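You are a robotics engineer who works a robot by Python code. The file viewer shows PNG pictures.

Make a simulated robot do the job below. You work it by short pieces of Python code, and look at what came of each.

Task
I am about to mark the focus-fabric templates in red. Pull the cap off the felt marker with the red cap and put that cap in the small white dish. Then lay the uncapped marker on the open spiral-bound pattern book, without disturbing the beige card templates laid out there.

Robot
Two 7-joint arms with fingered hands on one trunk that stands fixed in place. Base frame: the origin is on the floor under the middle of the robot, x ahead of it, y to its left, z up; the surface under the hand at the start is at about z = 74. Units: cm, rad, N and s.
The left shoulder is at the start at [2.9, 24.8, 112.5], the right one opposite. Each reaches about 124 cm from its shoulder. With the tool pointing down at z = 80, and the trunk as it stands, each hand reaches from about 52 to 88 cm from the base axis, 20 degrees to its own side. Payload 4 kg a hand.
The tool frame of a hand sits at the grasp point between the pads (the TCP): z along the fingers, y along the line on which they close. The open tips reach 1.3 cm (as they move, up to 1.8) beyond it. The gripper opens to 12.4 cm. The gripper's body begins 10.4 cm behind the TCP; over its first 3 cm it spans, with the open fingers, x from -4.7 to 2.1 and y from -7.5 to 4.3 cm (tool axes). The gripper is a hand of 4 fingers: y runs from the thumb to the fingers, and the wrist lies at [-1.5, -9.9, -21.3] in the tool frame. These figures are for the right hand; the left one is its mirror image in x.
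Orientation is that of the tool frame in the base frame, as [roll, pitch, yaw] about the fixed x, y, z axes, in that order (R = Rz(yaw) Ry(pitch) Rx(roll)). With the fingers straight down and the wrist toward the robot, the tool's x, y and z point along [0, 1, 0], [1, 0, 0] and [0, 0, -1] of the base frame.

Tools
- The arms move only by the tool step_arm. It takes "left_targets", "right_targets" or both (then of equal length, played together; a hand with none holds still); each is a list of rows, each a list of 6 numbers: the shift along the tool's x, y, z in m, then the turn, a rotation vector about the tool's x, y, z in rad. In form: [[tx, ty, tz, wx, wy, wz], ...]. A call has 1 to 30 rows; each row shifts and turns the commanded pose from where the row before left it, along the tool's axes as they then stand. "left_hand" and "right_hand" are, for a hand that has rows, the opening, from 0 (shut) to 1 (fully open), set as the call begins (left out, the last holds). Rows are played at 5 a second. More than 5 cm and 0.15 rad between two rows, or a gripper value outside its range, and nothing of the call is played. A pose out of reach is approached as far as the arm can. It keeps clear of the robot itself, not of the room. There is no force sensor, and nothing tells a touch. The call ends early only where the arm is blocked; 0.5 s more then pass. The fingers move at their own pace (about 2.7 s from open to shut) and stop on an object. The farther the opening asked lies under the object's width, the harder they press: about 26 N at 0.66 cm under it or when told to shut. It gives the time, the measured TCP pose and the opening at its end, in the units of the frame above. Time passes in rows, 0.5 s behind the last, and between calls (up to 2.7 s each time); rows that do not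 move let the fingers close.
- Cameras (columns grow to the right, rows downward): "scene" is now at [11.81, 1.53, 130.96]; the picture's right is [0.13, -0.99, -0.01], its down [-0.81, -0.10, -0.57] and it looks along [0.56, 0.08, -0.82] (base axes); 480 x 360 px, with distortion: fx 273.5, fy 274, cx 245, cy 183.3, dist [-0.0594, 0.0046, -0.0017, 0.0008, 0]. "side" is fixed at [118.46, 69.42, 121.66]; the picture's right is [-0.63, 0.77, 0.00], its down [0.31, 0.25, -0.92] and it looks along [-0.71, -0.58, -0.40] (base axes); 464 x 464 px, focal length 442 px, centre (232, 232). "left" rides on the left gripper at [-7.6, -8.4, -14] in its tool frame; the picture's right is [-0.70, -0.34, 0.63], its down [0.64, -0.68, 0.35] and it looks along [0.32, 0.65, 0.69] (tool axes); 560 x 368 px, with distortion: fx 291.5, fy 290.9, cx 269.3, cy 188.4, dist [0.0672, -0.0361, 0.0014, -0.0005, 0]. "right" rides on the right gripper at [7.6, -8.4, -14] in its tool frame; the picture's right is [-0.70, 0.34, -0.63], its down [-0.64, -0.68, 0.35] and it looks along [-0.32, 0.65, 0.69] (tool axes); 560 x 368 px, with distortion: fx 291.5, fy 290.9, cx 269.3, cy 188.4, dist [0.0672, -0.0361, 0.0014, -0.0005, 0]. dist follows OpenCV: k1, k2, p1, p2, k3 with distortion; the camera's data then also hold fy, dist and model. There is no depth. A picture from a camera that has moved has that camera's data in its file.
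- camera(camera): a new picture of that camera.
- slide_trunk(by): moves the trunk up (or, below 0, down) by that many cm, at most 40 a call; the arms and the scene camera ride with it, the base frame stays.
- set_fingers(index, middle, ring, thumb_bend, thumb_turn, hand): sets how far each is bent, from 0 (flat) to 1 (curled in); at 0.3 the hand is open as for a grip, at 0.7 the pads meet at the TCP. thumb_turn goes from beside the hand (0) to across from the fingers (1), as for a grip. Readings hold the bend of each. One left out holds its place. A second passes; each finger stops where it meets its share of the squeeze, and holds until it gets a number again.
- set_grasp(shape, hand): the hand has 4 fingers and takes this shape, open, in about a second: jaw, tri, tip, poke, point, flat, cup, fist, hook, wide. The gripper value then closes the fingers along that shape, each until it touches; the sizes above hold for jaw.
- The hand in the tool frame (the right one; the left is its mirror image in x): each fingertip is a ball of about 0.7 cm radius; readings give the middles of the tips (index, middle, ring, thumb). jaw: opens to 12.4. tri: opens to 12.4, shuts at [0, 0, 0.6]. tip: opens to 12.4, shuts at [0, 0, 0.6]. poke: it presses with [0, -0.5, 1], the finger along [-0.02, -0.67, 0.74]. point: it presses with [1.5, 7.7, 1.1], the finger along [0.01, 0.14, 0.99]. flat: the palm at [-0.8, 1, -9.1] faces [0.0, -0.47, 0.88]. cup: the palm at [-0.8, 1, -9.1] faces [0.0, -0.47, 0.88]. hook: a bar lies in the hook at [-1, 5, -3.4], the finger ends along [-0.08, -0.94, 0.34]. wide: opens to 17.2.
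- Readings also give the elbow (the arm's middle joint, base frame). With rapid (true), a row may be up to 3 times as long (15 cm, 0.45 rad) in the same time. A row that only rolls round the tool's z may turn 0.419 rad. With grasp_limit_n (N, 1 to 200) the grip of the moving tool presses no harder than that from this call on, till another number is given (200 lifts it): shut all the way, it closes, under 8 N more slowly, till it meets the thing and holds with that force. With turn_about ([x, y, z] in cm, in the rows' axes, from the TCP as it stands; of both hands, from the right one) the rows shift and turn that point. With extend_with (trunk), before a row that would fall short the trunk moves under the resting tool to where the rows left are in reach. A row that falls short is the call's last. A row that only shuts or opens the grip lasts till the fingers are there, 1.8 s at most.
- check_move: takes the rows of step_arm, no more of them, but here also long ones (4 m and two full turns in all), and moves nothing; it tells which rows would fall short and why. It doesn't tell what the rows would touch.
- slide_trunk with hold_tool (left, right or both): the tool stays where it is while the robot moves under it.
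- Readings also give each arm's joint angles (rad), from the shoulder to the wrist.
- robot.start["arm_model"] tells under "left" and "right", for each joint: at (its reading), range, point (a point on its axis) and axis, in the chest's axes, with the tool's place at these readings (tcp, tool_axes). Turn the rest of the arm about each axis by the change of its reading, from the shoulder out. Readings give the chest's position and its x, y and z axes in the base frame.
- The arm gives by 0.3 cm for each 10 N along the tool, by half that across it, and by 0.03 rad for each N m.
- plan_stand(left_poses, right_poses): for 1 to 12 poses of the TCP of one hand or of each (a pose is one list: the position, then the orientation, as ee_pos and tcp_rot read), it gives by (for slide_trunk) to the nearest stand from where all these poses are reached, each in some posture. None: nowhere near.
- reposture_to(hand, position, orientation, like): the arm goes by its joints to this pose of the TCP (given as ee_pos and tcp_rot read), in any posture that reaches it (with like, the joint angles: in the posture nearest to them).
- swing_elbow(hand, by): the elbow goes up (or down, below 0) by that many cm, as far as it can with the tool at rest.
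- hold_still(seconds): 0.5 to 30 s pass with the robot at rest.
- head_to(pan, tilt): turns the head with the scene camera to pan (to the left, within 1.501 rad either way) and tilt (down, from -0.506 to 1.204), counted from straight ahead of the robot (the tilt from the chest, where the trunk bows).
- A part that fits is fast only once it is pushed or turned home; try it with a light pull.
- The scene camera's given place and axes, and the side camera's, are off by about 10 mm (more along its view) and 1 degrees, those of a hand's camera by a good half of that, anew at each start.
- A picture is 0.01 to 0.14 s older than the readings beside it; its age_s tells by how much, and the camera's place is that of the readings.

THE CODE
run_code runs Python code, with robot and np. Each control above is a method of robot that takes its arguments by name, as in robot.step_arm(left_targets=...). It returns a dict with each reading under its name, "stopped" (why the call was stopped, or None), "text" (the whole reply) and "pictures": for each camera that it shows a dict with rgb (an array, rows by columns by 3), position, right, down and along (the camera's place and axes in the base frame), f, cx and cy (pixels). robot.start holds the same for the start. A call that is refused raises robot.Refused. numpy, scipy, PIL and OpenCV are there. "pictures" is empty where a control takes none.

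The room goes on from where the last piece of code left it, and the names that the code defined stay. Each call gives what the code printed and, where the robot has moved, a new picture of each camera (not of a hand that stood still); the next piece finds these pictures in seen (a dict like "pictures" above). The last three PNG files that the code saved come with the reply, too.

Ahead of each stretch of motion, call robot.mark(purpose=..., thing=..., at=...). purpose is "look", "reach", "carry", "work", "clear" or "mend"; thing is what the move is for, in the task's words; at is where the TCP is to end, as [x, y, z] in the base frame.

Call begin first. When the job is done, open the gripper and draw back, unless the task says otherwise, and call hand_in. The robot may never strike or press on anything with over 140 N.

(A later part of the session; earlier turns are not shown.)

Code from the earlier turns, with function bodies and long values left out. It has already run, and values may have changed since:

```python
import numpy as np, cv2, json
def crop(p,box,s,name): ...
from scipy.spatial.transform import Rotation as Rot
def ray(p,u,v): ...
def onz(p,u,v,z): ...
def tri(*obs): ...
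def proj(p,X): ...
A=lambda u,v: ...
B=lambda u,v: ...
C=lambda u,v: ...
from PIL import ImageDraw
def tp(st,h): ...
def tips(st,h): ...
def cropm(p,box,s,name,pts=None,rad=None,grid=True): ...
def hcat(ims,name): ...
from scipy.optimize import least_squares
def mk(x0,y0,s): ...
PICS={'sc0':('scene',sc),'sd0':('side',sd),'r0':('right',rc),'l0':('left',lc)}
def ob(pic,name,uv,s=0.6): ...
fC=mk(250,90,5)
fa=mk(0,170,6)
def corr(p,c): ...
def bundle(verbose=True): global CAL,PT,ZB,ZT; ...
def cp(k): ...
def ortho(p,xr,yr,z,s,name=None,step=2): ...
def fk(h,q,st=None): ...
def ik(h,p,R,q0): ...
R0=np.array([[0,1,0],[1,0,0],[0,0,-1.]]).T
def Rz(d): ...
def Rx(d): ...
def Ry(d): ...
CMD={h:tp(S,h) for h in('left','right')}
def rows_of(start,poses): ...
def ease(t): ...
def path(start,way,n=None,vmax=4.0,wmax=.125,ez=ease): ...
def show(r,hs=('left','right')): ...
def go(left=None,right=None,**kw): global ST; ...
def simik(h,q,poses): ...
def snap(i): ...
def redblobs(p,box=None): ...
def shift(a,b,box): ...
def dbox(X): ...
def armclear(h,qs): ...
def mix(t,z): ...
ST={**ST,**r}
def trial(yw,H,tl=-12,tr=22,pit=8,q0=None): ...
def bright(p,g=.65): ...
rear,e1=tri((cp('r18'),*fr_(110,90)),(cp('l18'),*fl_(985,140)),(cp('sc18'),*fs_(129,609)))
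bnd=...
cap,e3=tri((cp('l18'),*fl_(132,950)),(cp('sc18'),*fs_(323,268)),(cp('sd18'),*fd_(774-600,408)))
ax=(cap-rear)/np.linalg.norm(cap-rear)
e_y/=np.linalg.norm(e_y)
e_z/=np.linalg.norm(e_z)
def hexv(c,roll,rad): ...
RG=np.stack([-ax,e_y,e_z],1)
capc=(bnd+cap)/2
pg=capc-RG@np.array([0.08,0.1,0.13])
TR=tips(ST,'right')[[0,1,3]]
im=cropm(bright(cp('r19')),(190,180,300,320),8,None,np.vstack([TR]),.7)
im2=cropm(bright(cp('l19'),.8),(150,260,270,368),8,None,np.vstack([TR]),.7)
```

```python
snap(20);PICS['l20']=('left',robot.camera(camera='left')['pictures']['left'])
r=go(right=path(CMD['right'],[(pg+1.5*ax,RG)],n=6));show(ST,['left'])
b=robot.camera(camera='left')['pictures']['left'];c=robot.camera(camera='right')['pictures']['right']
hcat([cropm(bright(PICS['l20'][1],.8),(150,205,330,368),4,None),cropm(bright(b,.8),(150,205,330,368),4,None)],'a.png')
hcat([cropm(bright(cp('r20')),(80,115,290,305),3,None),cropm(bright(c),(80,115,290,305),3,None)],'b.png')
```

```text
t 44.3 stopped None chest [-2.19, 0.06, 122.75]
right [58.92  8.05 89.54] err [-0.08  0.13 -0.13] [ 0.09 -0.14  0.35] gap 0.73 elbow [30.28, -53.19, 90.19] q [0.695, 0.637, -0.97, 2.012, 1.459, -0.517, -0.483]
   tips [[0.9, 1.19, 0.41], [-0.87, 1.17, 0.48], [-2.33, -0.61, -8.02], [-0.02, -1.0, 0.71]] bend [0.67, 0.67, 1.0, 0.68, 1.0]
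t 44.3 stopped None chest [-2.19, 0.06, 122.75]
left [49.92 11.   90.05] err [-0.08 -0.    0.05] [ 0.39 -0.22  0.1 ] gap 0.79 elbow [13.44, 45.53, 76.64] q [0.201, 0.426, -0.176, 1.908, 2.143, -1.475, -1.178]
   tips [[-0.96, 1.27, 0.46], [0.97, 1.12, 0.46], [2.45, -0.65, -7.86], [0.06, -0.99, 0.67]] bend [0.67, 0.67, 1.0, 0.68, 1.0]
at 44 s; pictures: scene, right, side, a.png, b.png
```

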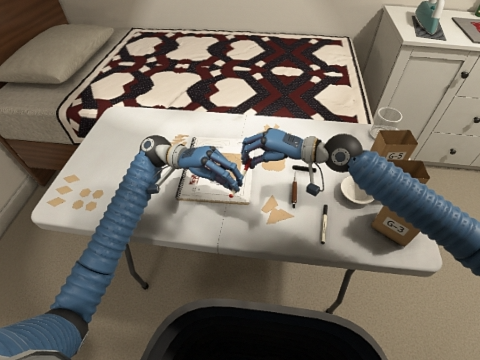

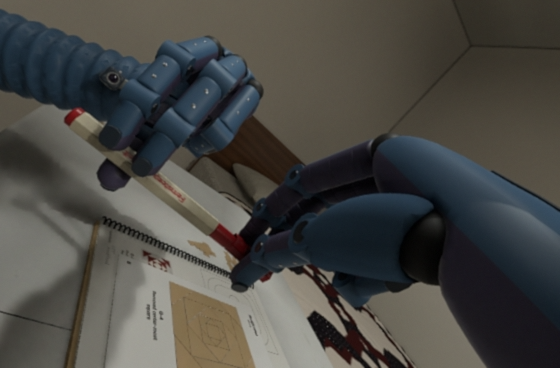

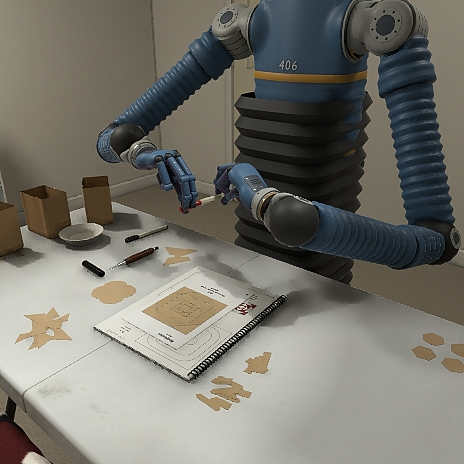

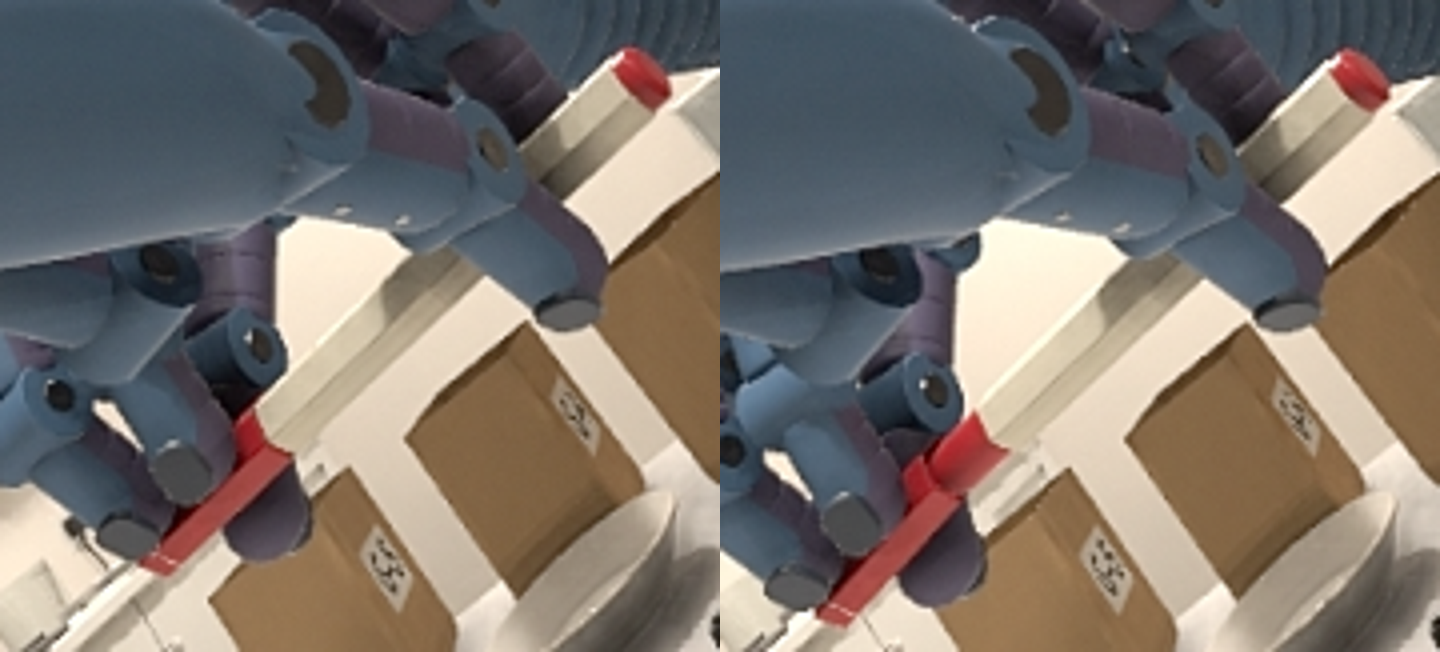

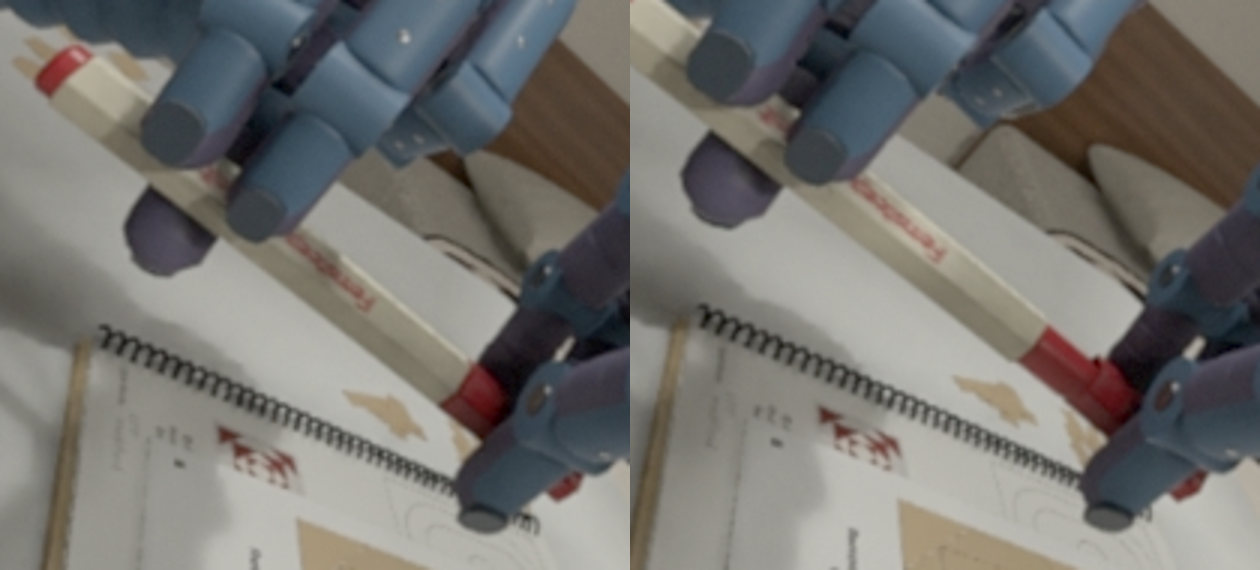

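```python
snap(21)
def circ(c,r,z,n=48): t=np.linspace(0,2*np.pi,n,endpoint=False);return np.stack([c[0]+r*np.cos(t),c[1]+r*np.sin(t),np.full(n,z)],1)
def dots(p,box,s,sets):
    im=cropm(p,box,s,None);d=ImageDraw.Draw(im)
    for X,col in sets:
        for u,v in (proj(p,X)+.5-box[:2])*s: d.ellipse([u-1,v-1,u+1,v+1],fill=col)
    return im
def fitcirc(obs,x0):
    def res(x):
        r=[]
        for k,uvs in obs:
            for uv in uvs: r.append(np.linalg.norm(onz(cp(k),*uv,x[3])[:2]-x[:2])-x[2])
        return r
    s=least_squares(res,x0);return s.x,np.round(s.fun,2)
f1=mk(130,30,6)
rim,e=fitcirc([('sc0',[fC(*q) for q in[(525,295),(600,240),(732,345),(655,396),(560,365),(690,270)]]),('sd0',[fa(*q) for q in[(353,388),(440,428),(560,408),(621,358),(550,316),(430,335)]]),('l1',[f1(*q) for q in[(212,229),(240,280),(195,410),(88,503),(64,465),(115,330)]])],[64.4,-24.8,5.3,76.4]);print(rim,e)
fl2,e=fitcirc([('sc0',[fC(*q) for q in[(640,287),(670,312),(680,345),(655,374)]]),('sd0',[fa(*q) for q in[(420,400),(470,378),(530,372)]]),('l1',[f1(*q) for q in[(222,312),(170,360),(140,420)]])],[64.4,-24.8,2.8,74.5]);print(fl2,e)
sets=[(circ(rim[:2],rim[2],rim[3]),(0,255,0)),(circ(rim[:2],2.8,74.4,24),(255,0,0))]
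hcat([dots(cp('sc0'),(348,132,402,176),10,sets),dots(bright(cp('sd0')),(52,216,110,254),10,sets),dots(bright(cp('l1')),(132,62,186,122),9,sets)],'a.png')
```

```text
[ 64.25 -24.87   5.56  76.45] [-0.12 -0.04 -0.05 -0.08  0.07 -0.11 -0.06  0.37  0.15 -0.24  0.23 -0.35
  0.26 -0.2   0.16 -0.32  0.05  0.29]
[ 64.61 -24.59   3.64  74.95] [ 0.16  0.1   0.04 -0.05 -0.37 -0.29 -0.14  0.3   0.3  -0.06]
at 44 s; pictures: a.png
```

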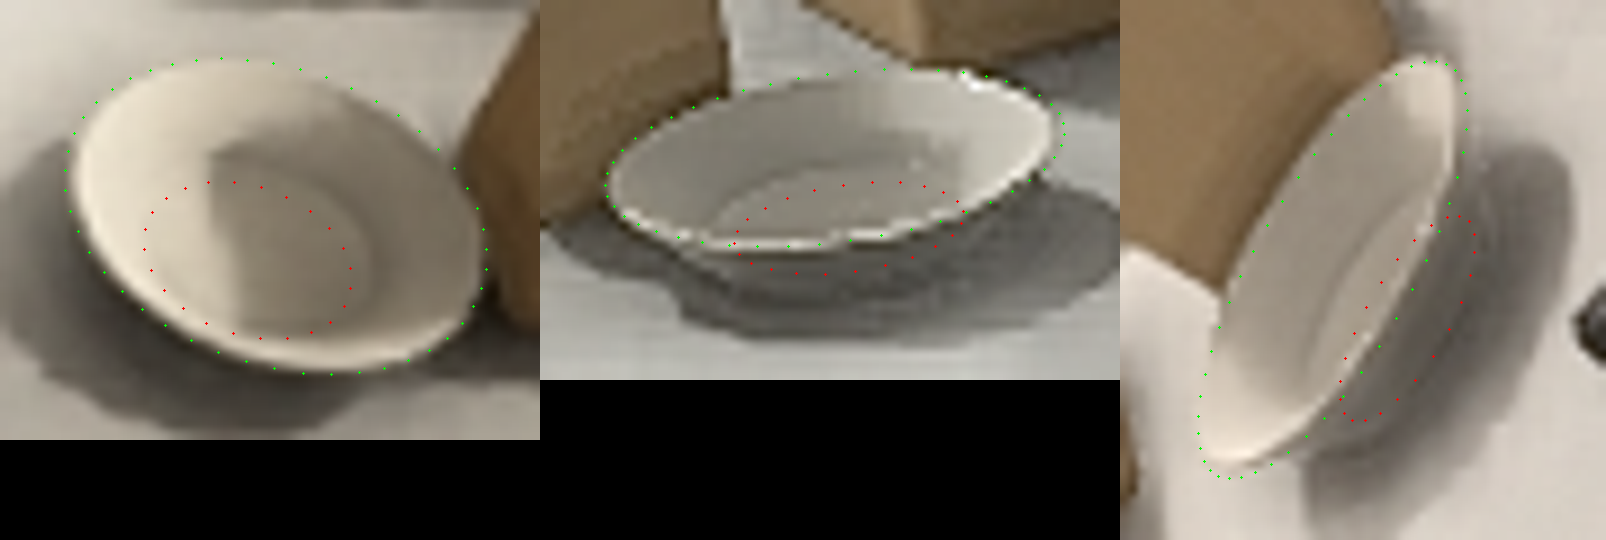

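```python
yd=22
RD=Rz(yd-90)@Rx(-5)@Rz(90)@R0;print(RD)
p0=CMD['right'][0]
PRa=[(p0+s*ax,RG) for s in(.4,1.2,2.4,3.9)]
Dh=np.array([64.0,-24.6,80.5])
def rot_mix(A_,B_,t): return (Rot.from_matrix(A_)*Rot.from_rotvec(t*(Rot.from_matrix(A_).inv()*Rot.from_matrix(B_)).as_rotvec())).as_matrix()
def bez(ps,t):
    ps=[np.array(p,float) for p in ps]
    while len(ps)>1: ps=[a+(b-a)*t for a,b in zip(ps[:-1],ps[1:])]
    return ps[0]
m=17;ts=np.arange(1,m+1)/m;tt=.55*ts*(1-ts)**2+ease(ts)
PRb=[(bez([PRa[-1][0],PRa[-1][0]+6*ax+[0,-4,1],(64.5,-22,92),Dh],t),rot_mix(RG,RD,ease(min(1,s/.92)))) for t,s in zip(tt,ts)]
PR=PRa+PRb
LB=Rz(3)@Rx(7)@Rz(-90)@R0;Lh=np.array([60.6,27.4,80.0])
PL=[CMD['left']]*5+path(CMD['left'],[((56,21,87),rot_mix(CMD['left'][1],LB,.65)),(Lh,LB)],n=len(PR)-5)
for h,P in(('left',PL),('right',PR)):
    rw=np.array(rows_of(CMD[h],P));print(np.linalg.norm(rw[:,:3],axis=1)*100,np.linalg.norm(rw[:,3:],axis=1).max())
qr=simik('right',ST['right_joint angles'],PR+[(Dh-[0,0,4.5],RD)]);print(armclear('right',qr),qr[-1],fk('right',qr[-1])[2][3])
print(np.array([p for p,_ in PR]))
print(robot.check_move(left_targets=rows_of(CMD['left'],PL),right_targets=rows_of(CMD['right'],PR))['text'])
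```

```text
[[-0.37  0.92 -0.08]
 [ 0.93  0.37 -0.03]
 [-0.   -0.09 -1.  ]]
[0.   0.   0.   0.   0.   0.17 0.49 0.78 1.05 1.31 1.54 1.73 1.87 1.95
 1.98 2.21 2.31 2.12 1.7  1.11 0.39] 0.11247977391281978
[0.4  0.8  1.2  1.5  0.96 1.34 1.78 2.24 2.69 3.06 3.3  3.37 3.28 3.04
 2.71 2.33 1.96 1.61 1.24 0.81 0.29] 0.11456654962178524
[11.  10.8 10.5 10.2 10.4 11.  12.  13.2 14.6 15.9 17.2 18.3 19.2 19.7
 19.8 19.4 18.8 18.  17.3 16.7 16.5 12.7] [ 0.72  0.92 -1.    1.98  0.77 -1.13  0.58] [ 24.73 -64.6   98.11]
[[ 59.38   7.82  89.66]
 [ 60.16   7.62  89.62]
 [ 61.32   7.32  89.56]
 [ 62.77   6.95  89.49]
 [ 63.4    6.23  89.58]
 [ 64.09   5.09  89.7 ]
 [ 64.74   3.44  89.83]
 [ 65.28   1.27  89.96]
 [ 65.65  -1.39  90.04]
 [ 65.83  -4.45  90.01]
 [ 65.83  -7.74  89.81]
 [ 65.68 -11.08  89.41]
 [ 65.42 -14.29  88.76]
 [ 65.11 -17.18  87.85]
 [ 64.8  -19.62  86.71]
 [ 64.52 -21.53  85.39]
 [ 64.3  -22.9   84.01]
 [ 64.15 -23.79  82.68]
 [ 64.06 -24.29  81.55]
 [ 64.01 -24.53  80.78]
 [ 64.   -24.6   80.5 ]]
every row is in reach
left fingertips at the last pose, as now bent (base frame): [[59.7, 26.2, 79.4], [61.6, 26.4, 79.4], [62.9, 27.1, 88.0], [60.5, 28.5, 79.5]]
right fingertips at the last pose, as now bent (base frame): [[64.9, -23.3, 79.9], [65.6, -24.9, 79.9], [65.2, -26.7, 88.5], [63.2, -25.0, 79.9]]
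at 44 s; pictures: scene, side
```

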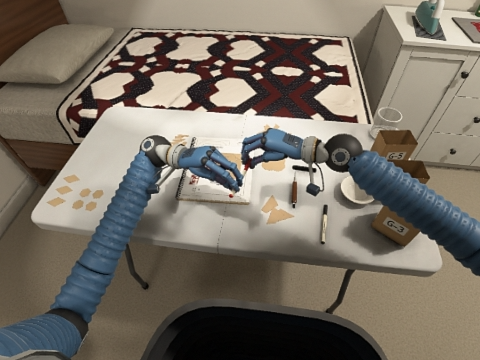

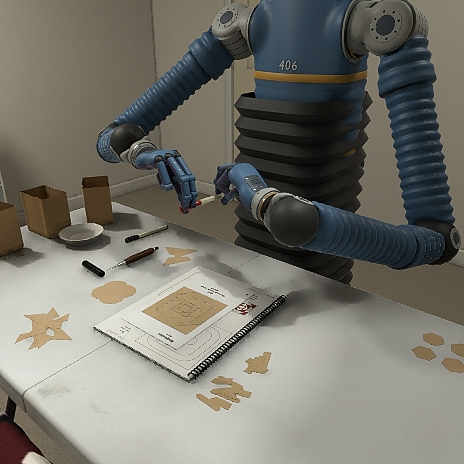

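```python
robot.mark(purpose='work',thing='red cap',at=list((p0+3.7*ax).round(2)))
r=go(right=path(CMD['right'],[(p0+3.7*ax,RG)],n=5));show(ST,['left'])
b=robot.camera(camera='left')['pictures']['left'];c=robot.camera(camera='right')['pictures']['right']
hcat([cropm(bright(b,.8),(130,205,330,368),4,None),cropm(bright(c),(100,130,290,305),4,None)],'a.png')
```

```text
t 45.8 stopped None chest [-2.18, 0.07, 122.75]
right [62.48  6.96 89.41] err [-0.09 -0.04 -0.09] [ 0.09 -0.14  0.35] gap 0.72 elbow [31.27, -52.36, 90.46] q [0.712, 0.62, -0.946, 1.934, 1.574, -0.546, -0.599]
   tips [[0.9, 1.19, 0.41], [-0.87, 1.17, 0.48], [-2.33, -0.61, -8.02], [0.0, -0.89, 0.74]] bend [0.67, 0.67, 1.0, 0.68, 1.0]
t 45.8 stopped None chest [-2.18, 0.07, 122.75]
left [49.92 11.   90.05] err [-0.08 -0.    0.05] [ 0.39 -0.22  0.1 ] gap 0.62 elbow [13.44, 45.53, 76.64] q [0.201, 0.426, -0.176, 1.908, 2.143, -1.475, -1.178]
   tips [[-0.96, 1.27, 0.46], [0.96, 1.11, 0.55], [2.45, -0.65, -7.86], [-0.05, -1.0, 0.62]] bend [0.67, 0.67, 1.0, 0.69, 1.0]
at 46 s; pictures: scene, right, side, a.png
```

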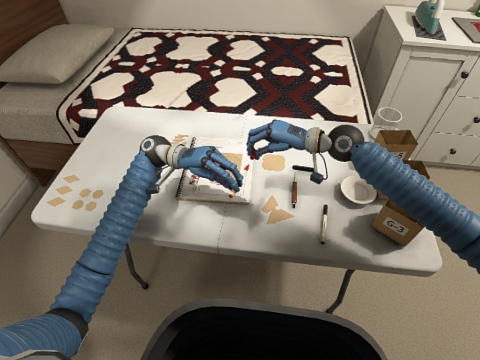

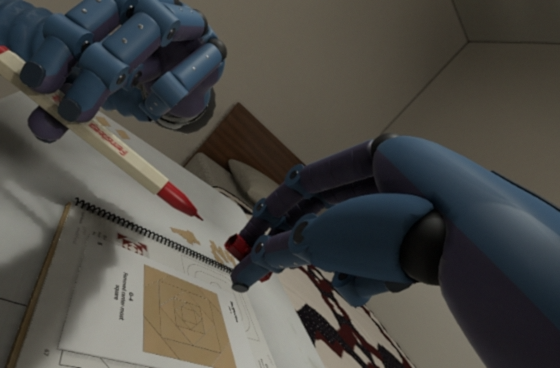

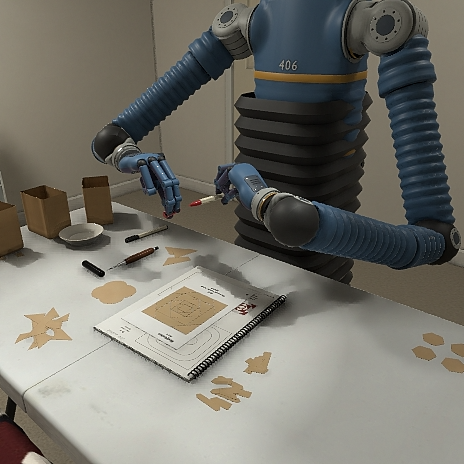

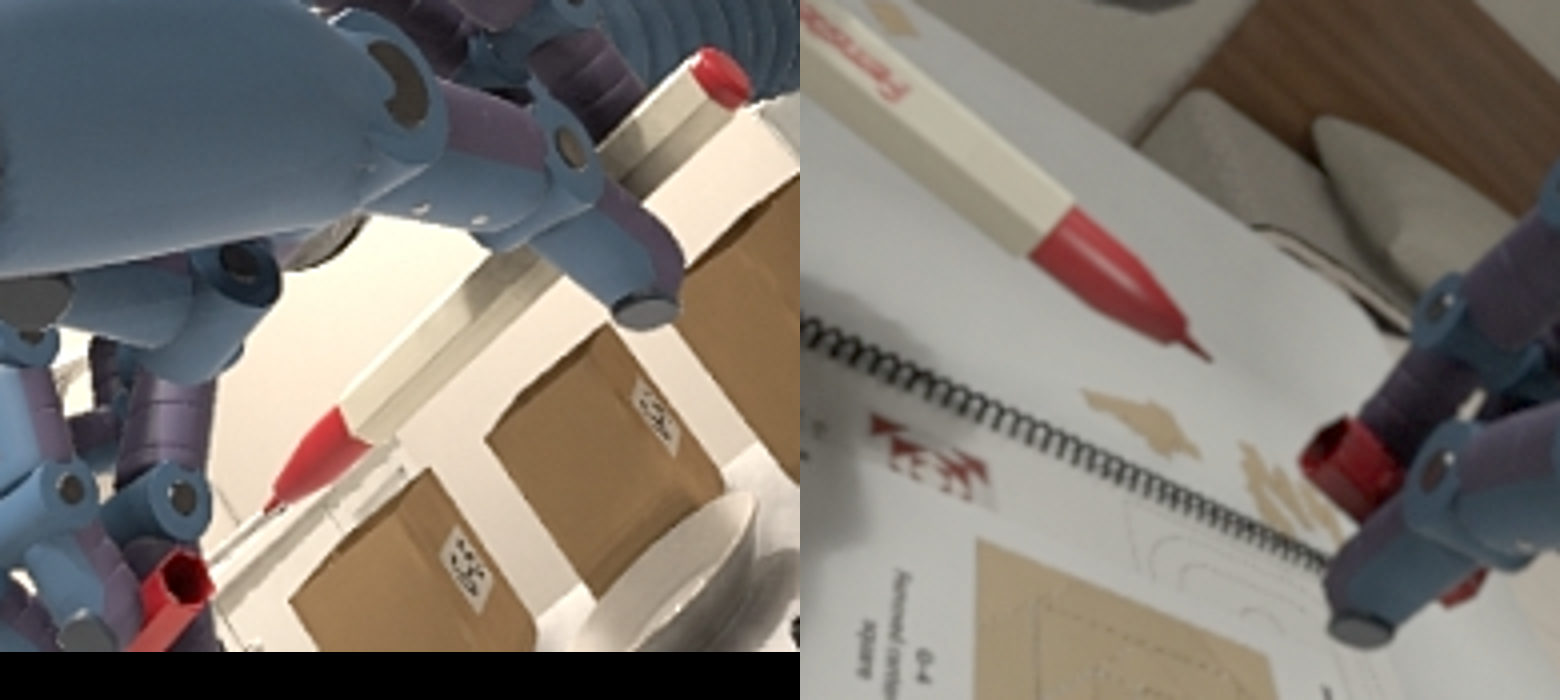

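```python
snap(22);PICS['l22']=('left',b)
p0=CMD['right'][0];m=17;ts=np.arange(1,m+1)/m
PR=[(bez([p0,p0+[2.5,-8,1.5],(64.3,-23,92),Dh],ease(s)),rot_mix(RG,RD,ease(min(1,s/.88)))) for s in ts]
PL=[CMD['left']]*1+path(CMD['left'],[((55.5,21,87),rot_mix(CMD['left'][1],LB,.65)),(Lh,LB)],n=m-1)
HP=np.array([[7.6,-8.4,-14],[-4.7,-4.7,-10.4],[-4.7,4.3,-10.4],[-4.7,-4.7,-14],[2.1,-5.5,-10.4],[0,-6,-9],[-1.5,-9.9,-21.3],[-4,3,-4.5],[0,-2,0.7]])
print(np.array([[dbox((p+R@h)[None]) for h in HP] for p,R in PR+[(Dh-[0,0,4.5],RD)]]).min(0))
for h,P in(('left',PL),('right',PR)):
    rw=np.array(rows_of(CMD[h],P));print(np.linalg.norm(rw[:,:3],axis=1).max(),np.linalg.norm(rw[:,3:],axis=1).max())
print(armclear('right',simik('right',ST['right_joint angles'],PR)).min())
robot.mark(purpose='carry',thing='red cap',at=[64.0,-24.6,76.1])
r=go(left=PL,right=PR)
```

```text
[11.99  1.77  4.56  5.11  7.02  4.88 12.84  4.46  6.13]
0.02355816848720755 0.11247977391281978
0.03576359144821313 0.11995921306963632
10.5
t 49.7 stopped None chest [-2.0, -0.0, 122.78]
left [60.53 27.35 80.06] err [-0.07 -0.05  0.06] [ 0.03 -0.11  0.15] gap 0.69 elbow [22.03, 59.18, 90.0] q [0.494, 0.757, -0.496, 1.909, 1.316, -1.545, -0.833]
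   tips [[-0.96, 1.27, 0.46], [1.03, 1.07, 0.48], [2.45, -0.65, -7.86], [-0.02, -1.0, 0.73]] bend [0.67, 0.67, 1.0, 0.68, 1.0]
right [ 64.21 -24.58  80.61] err [0.21 0.02 0.11] [-0.4  -0.08  0.18] gap 0.69 elbow [25.25, -64.6, 99.18] q [0.738, 0.93, -0.932, 2.032, 0.812, -1.206, 0.56]
   tips [[0.9, 1.19, 0.41], [-0.86, 1.27, 0.48], [-2.33, -0.61, -8.02], [0.0, -0.97, 0.66]] bend [0.67, 0.67, 1.0, 0.69, 1.0]
at 50 s; pictures: scene, right, left, side
```

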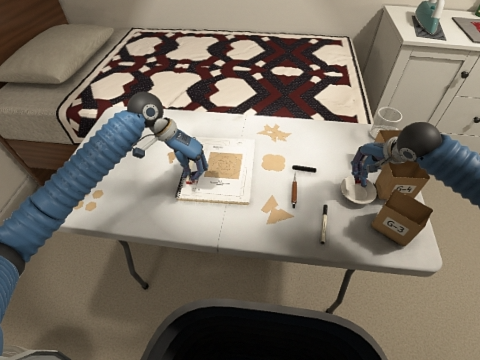

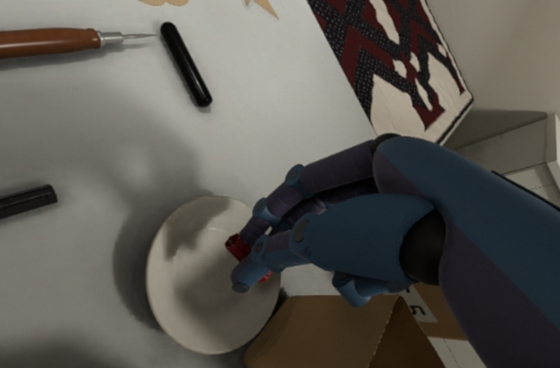

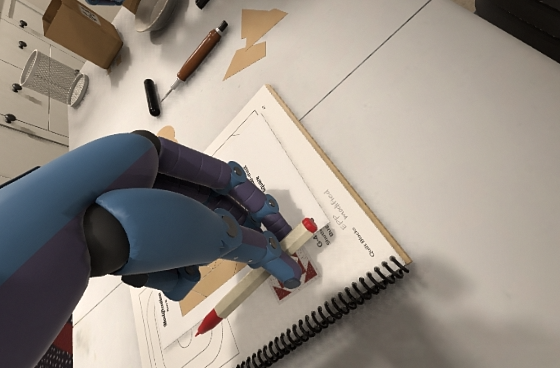

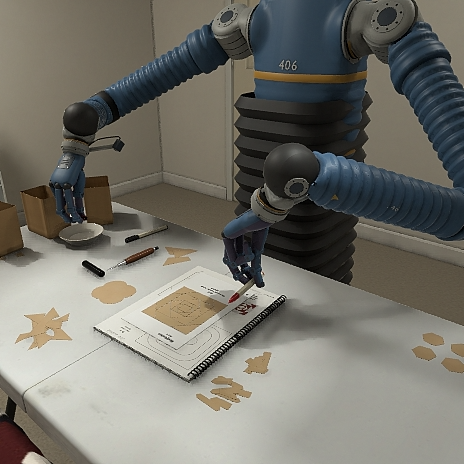

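```python
snap(23)
sets=[(circ(rim[:2],rim[2]-.15,rim[3]),(0,255,0)),(circ(rim[:2],3.3,74.6,24),(255,0,0))]
dots(bright(cp('r23'),.6),(135,185,450,368),4,sets).save('a.png')
hcat([cropm(bright(cp('sc23'),.7),(335,125,440,245),7,None),cropm(bright(cp('sd23')),(15,140,125,255),7,None)],'b.png')
```

```text
at 50 s; pictures: a.png, b.png
```

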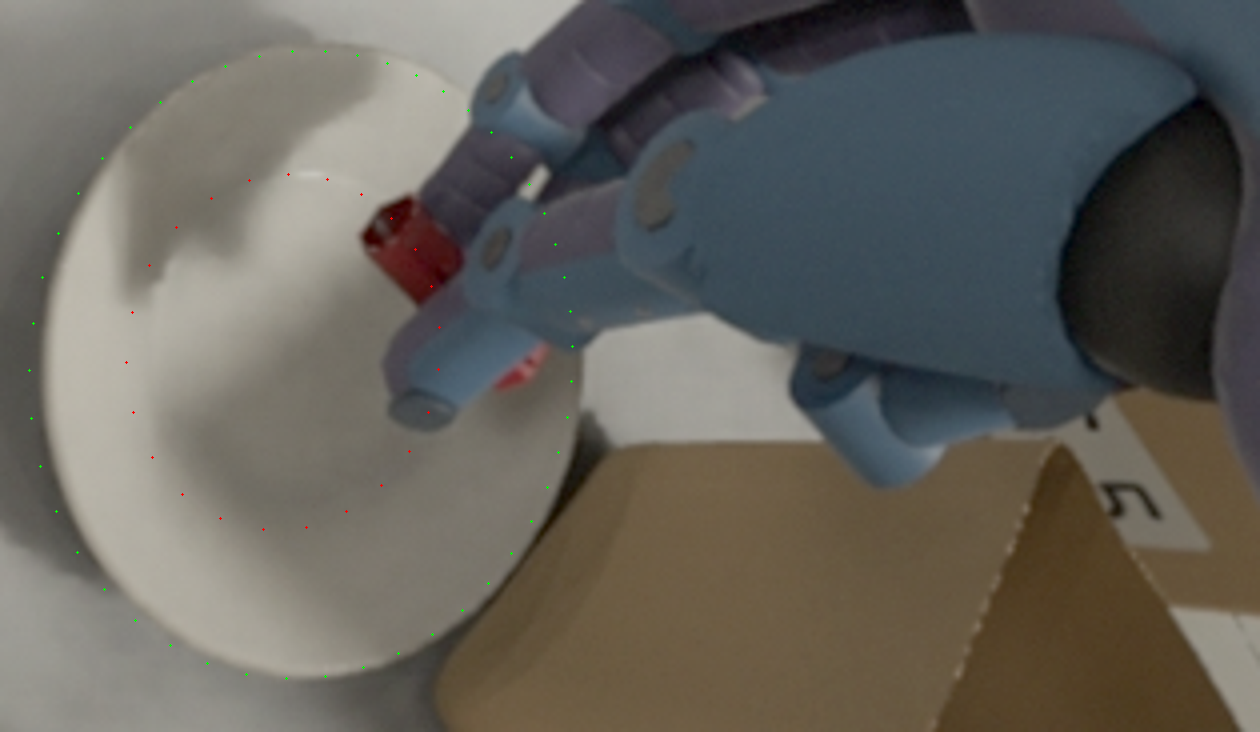

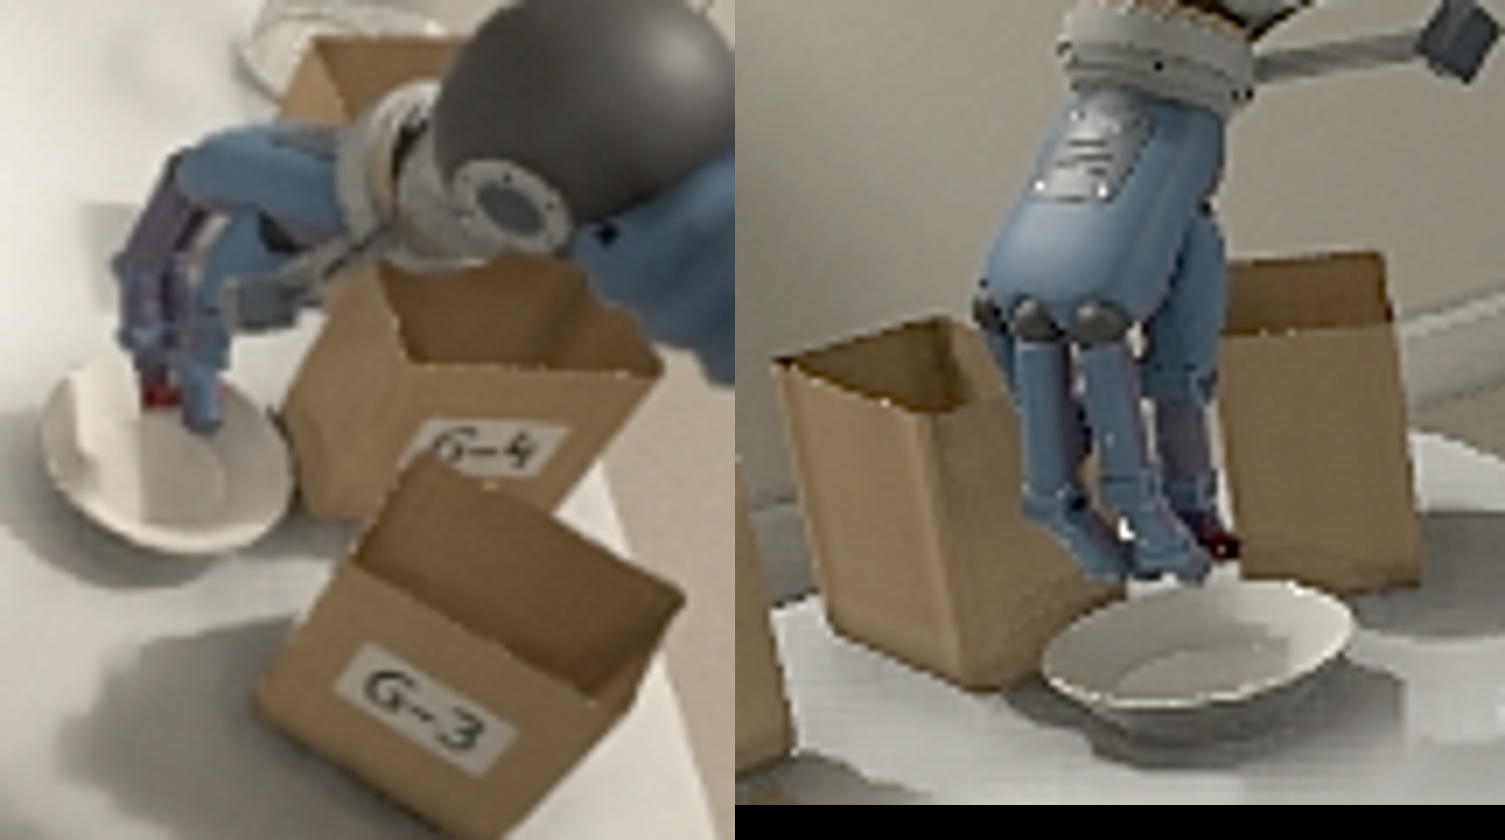

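```python
hcat([cropm(bright(cp(k)),(55,140,135,240),4,None) for k in('sd0','sd16','sd17','sd18','sd23')],'a.png')
hcat([cropm(bright(cp('sc0'),.7),(385,125,480,225),8,None),cropm(bright(cp('sc23'),.7),(360,165,445,255),9,None)],'b.png')
hcat([cropm(bright(cp('sd0')),(60,165,125,235),10,None),cropm(bright(cp('sd22')),(60,165,125,235),10,None)],'c.png')
```

```text
at 50 s; pictures: a.png, b.png, c.png
```

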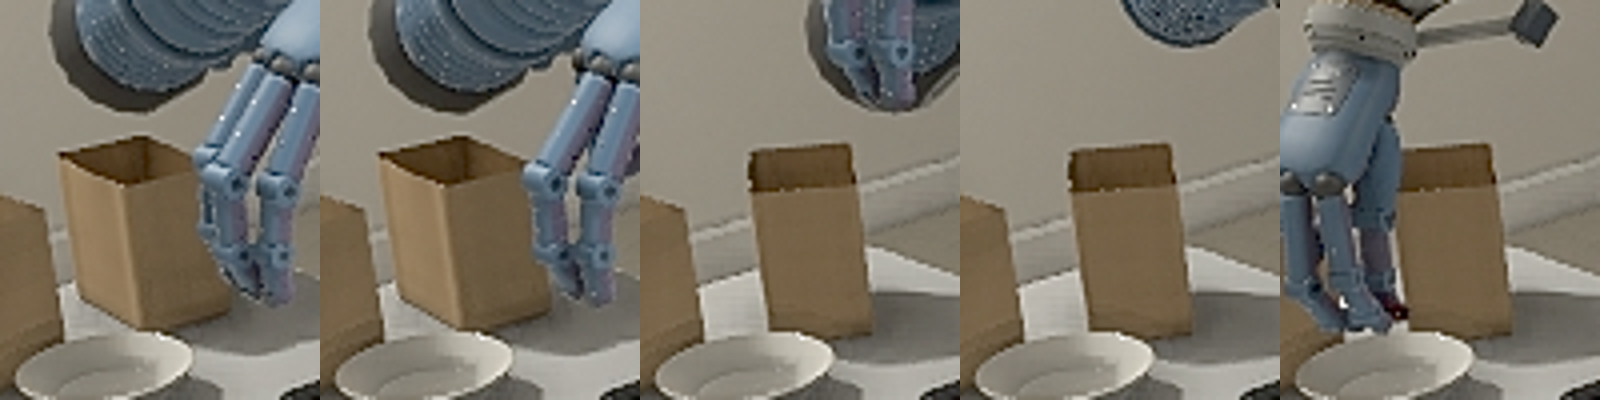

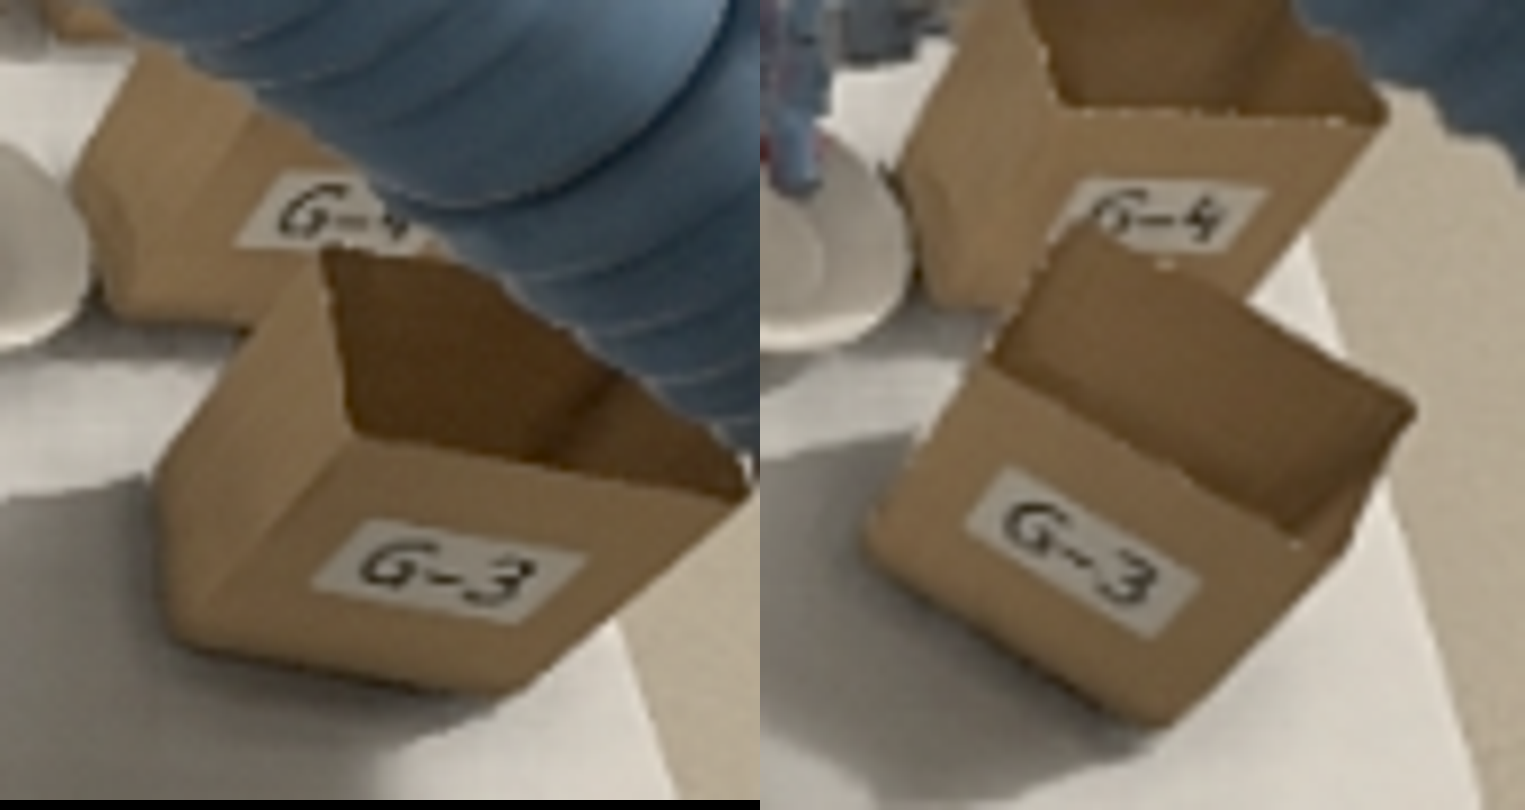

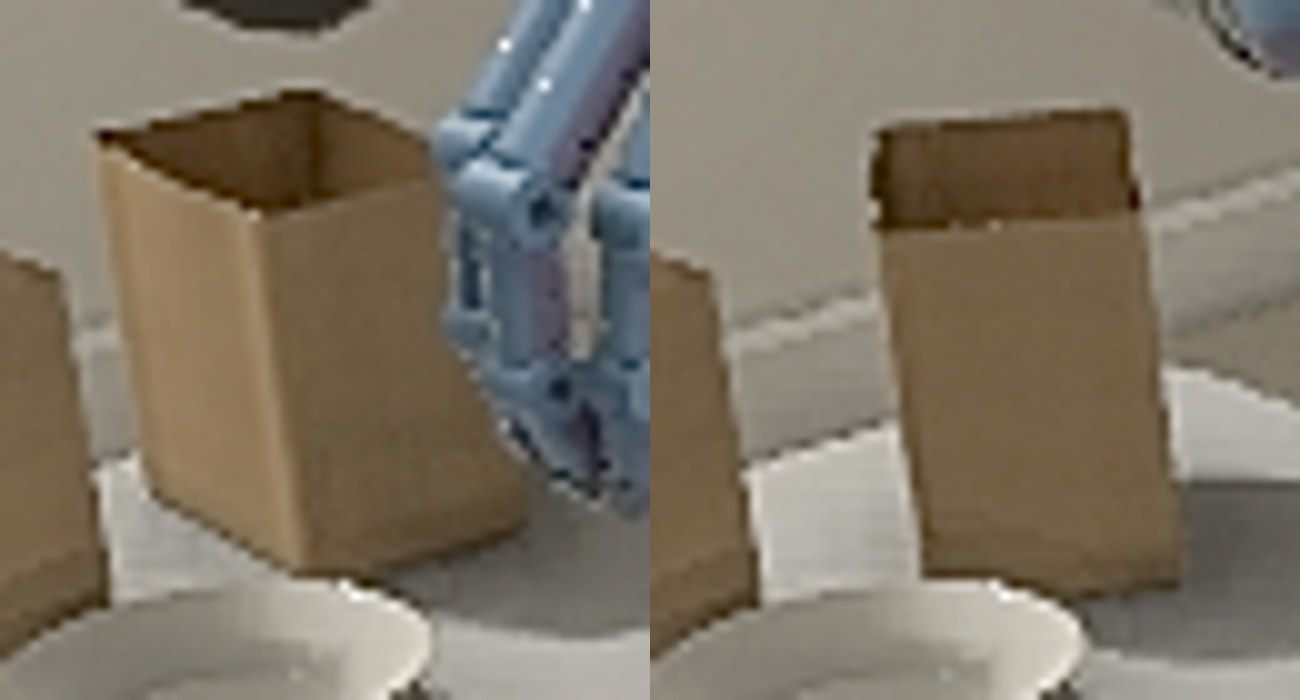

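```python
f0=mk(385,125,8);g0=mk(60,165,10);f1_=mk(360,165,9)
print(tri((cp('sc0'),*f0(321,250)),(cp('sd0'),*g0(262,215))),tri((cp('sc0'),*f0(745,503)),(cp('sd0'),*g0(308,88))))
aft=[tri((cp('sc23'),*f1_(a-760,b_)),(cp('sd22'),*g0(c_-650,d_))) for a,b_,c_,d_ in[(988,362,1142,212),(1080,222,875,228),(1418,405,872,130),(1335,555,1128,110)]]
print(aft)
zt=85.1
nl0,fl0,nr0=[onz(cp('sc0'),*f0(*q),zt) for q in[(352,435),(321,250),(745,503)]]
nl1,fl1,fr1,nr1=[onz(cp('sc23'),*f1_(a-760,b_),zt) for a,b_ in[(988,362),(1080,222),(1418,405),(1335,555)]]
ang=lambda v:np.degrees(np.arctan2(v[1],v[0]))
print('before',nl0,fl0,nr0,ang(nl0-nr0),ang(fl0-nl0),(fl0+nr0)/2)
print('after',nl1,fl1,fr1,nr1,ang(nl1-nr1),ang(fl1-fr1),ang(fl1-nl1),(fl1+nr1+nl1+fr1)/4)
# label edges
for k,f_,qs in(('sc0',f0,[(185,648),(500,695)]),('sc23',f1_,[(875-760,560),(1150-760,730)])):
    A_,B_=[onz(cp(k),*f_(*q),74.05) for q in qs];print(k,A_,B_,ang(A_-B_))
hcat([ortho(bright(cp(k)),(42,72),(-48,-22),zt,18,None,2) for k in('sc0','sc23','sd22')],'a.png')
```

```text
(array([ 56.82, -32.13,  84.94]), [0.07, 0.07]) (array([ 49.11, -41.56,  84.98]), [0.01, 0.01])
[(array([ 52.66, -27.83,  84.95]), [0.03, 0.03]), (array([ 58.24, -31.59,  85.04]), [0.1, 0.1]), (array([ 52.81, -40.24,  84.79]), [0.05, 0.05]), (array([ 47.17, -36.21,  84.98]), [0.13, 0.13])]
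before [ 50.03 -31.24  85.1 ] [ 56.59 -31.94  85.1 ] [ 49.02 -41.45  85.1 ] 84.37259115857404 -6.076658467000058 [ 52.8 -36.7  85.1]
after [ 52.58 -27.79  85.1 ] [ 58.09 -31.47  85.1 ] [ 52.53 -39.97  85.1 ] [ 47.21 -36.26  85.1 ] 57.647285090416254 56.78334602918667 -33.75708533472907 [ 52.6  -33.87  85.1 ]
sc0 [ 49.96 -31.86  74.05] [ 49.38 -41.38  74.05] 86.46010412451511
sc23 [ 52.5  -28.4   74.05] [ 47.39 -36.09  74.05] 56.35275670620153
at 50 s; pictures: a.png
```

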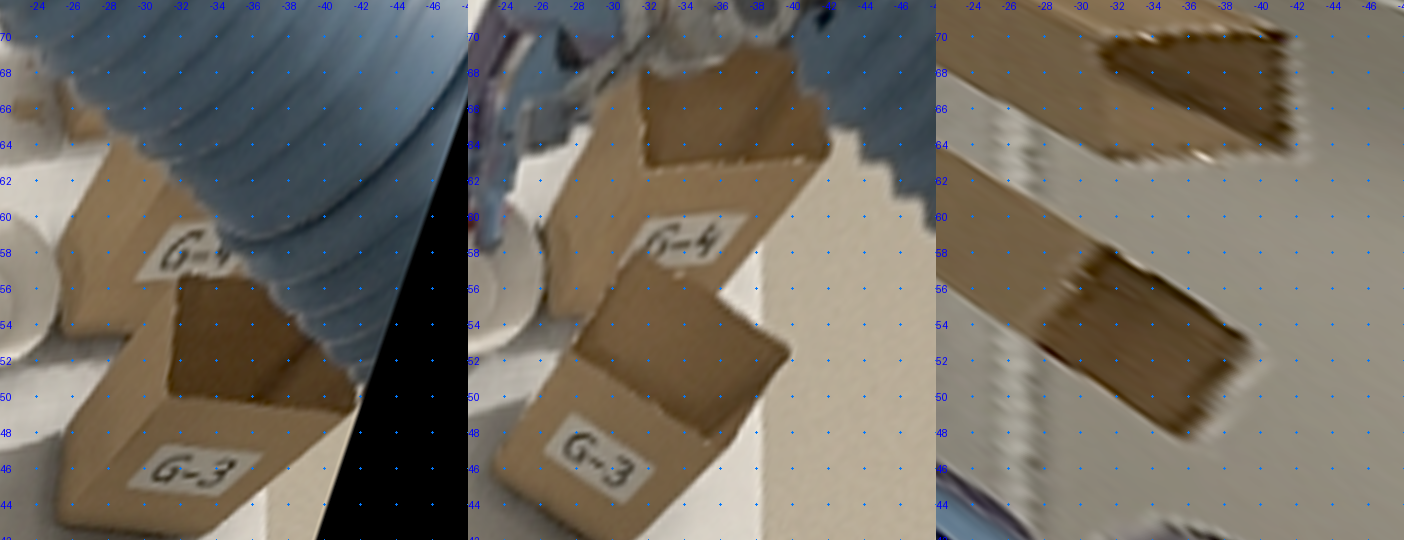

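```python
f2=mk(135,185,4)
obs_r=[('r23',[f2(*q) for q in[(320,42),(440,84),(584,380),(540,535),(420,645),(305,678),(170,630),(70,500),(43,370),(75,225),(160,108)]]),('sc0',[fC(*q) for q in[(525,295),(600,240),(732,345),(655,396),(560,365),(690,270)]]),('sd0',[fa(*q) for q in[(353,388),(440,428),(560,408),(621,358),(550,316),(430,335)]])]
rim,e=fitcirc(obs_r,[64.4,-24.8,5.3,76.4]);print(rim,e)
obs_f=[('r23',[f2(*q) for q in[(310,174),(165,270),(145,340),(155,420)]]),('sc0',[fC(*q) for q in[(640,287),(670,312),(680,345),(655,374)]]),('sd0',[fa(*q) for q in[(420,400),(470,378),(530,372)]]),('l1',[f1(*q) for q in[(222,312),(170,360),(140,420)]])]
s=least_squares(lambda x:[np.linalg.norm(onz(cp(k),*uv,x[1])[:2]-rim[:2])-x[0] for k,uvs in obs_f for uv in uvs],[3.2,74.5]);print(s.x,s.fun)
pR,RR=tp(ST,'right');print(tips(ST,'right'))
```

```text
[ 64.4  -24.93   5.51  76.38] [ 0.09 -0.05  0.13  0.16 -0.04 -0.04 -0.15 -0.19 -0.15 -0.16 -0.09 -0.05
 -0.06 -0.    0.06  0.21 -0.13 -0.16  0.2   0.11 -0.04  0.53 -0.19]
[ 3.3 75. ] [-0.08 -0.04 -0.01 -0.01  0.47  0.2  -0.01 -0.04 -0.24 -0.44 -0.25  0.2
  0.18  0.08]
[[ 64.94 -23.32  80.09]
 [ 65.67 -24.92  80.03]
 [ 65.16 -26.65  88.67]
 [ 63.26 -24.97  80.04]]
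at 50 s; pictures: none, as the robot has not moved
```

```python
def stretch(p,box,lo=2,hi=98):
    q=dict(p);a=cv2.cvtColor(p['rgb'],cv2.COLOR_RGB2GRAY).astype(float);s=a[box[1]:box[3],box[0]:box[2]];l,h=np.percentile(s,[lo,hi])
    q['rgb']=np.repeat((255*((a-l)/(h-l)).clip(0,1)).astype('u1')[...,None],3,2);return q
hcat([cropm(stretch(cp('r23'),(160,230,235,330)),(140,190,290,360),5,None),cropm(stretch(cp('l1'),(148,80,165,105)),(136,62,182,120),14,None)],'a.png')
hcat([cropm(stretch(cp('sd22'),(68,227,95,238)),(55,218,108,252),14,None),cropm(stretch(cp('sc0'),(365,146,390,164)),(350,134,400,174),14,None)],'b.png')
```

```text
at 50 s; pictures: a.png, b.png
```

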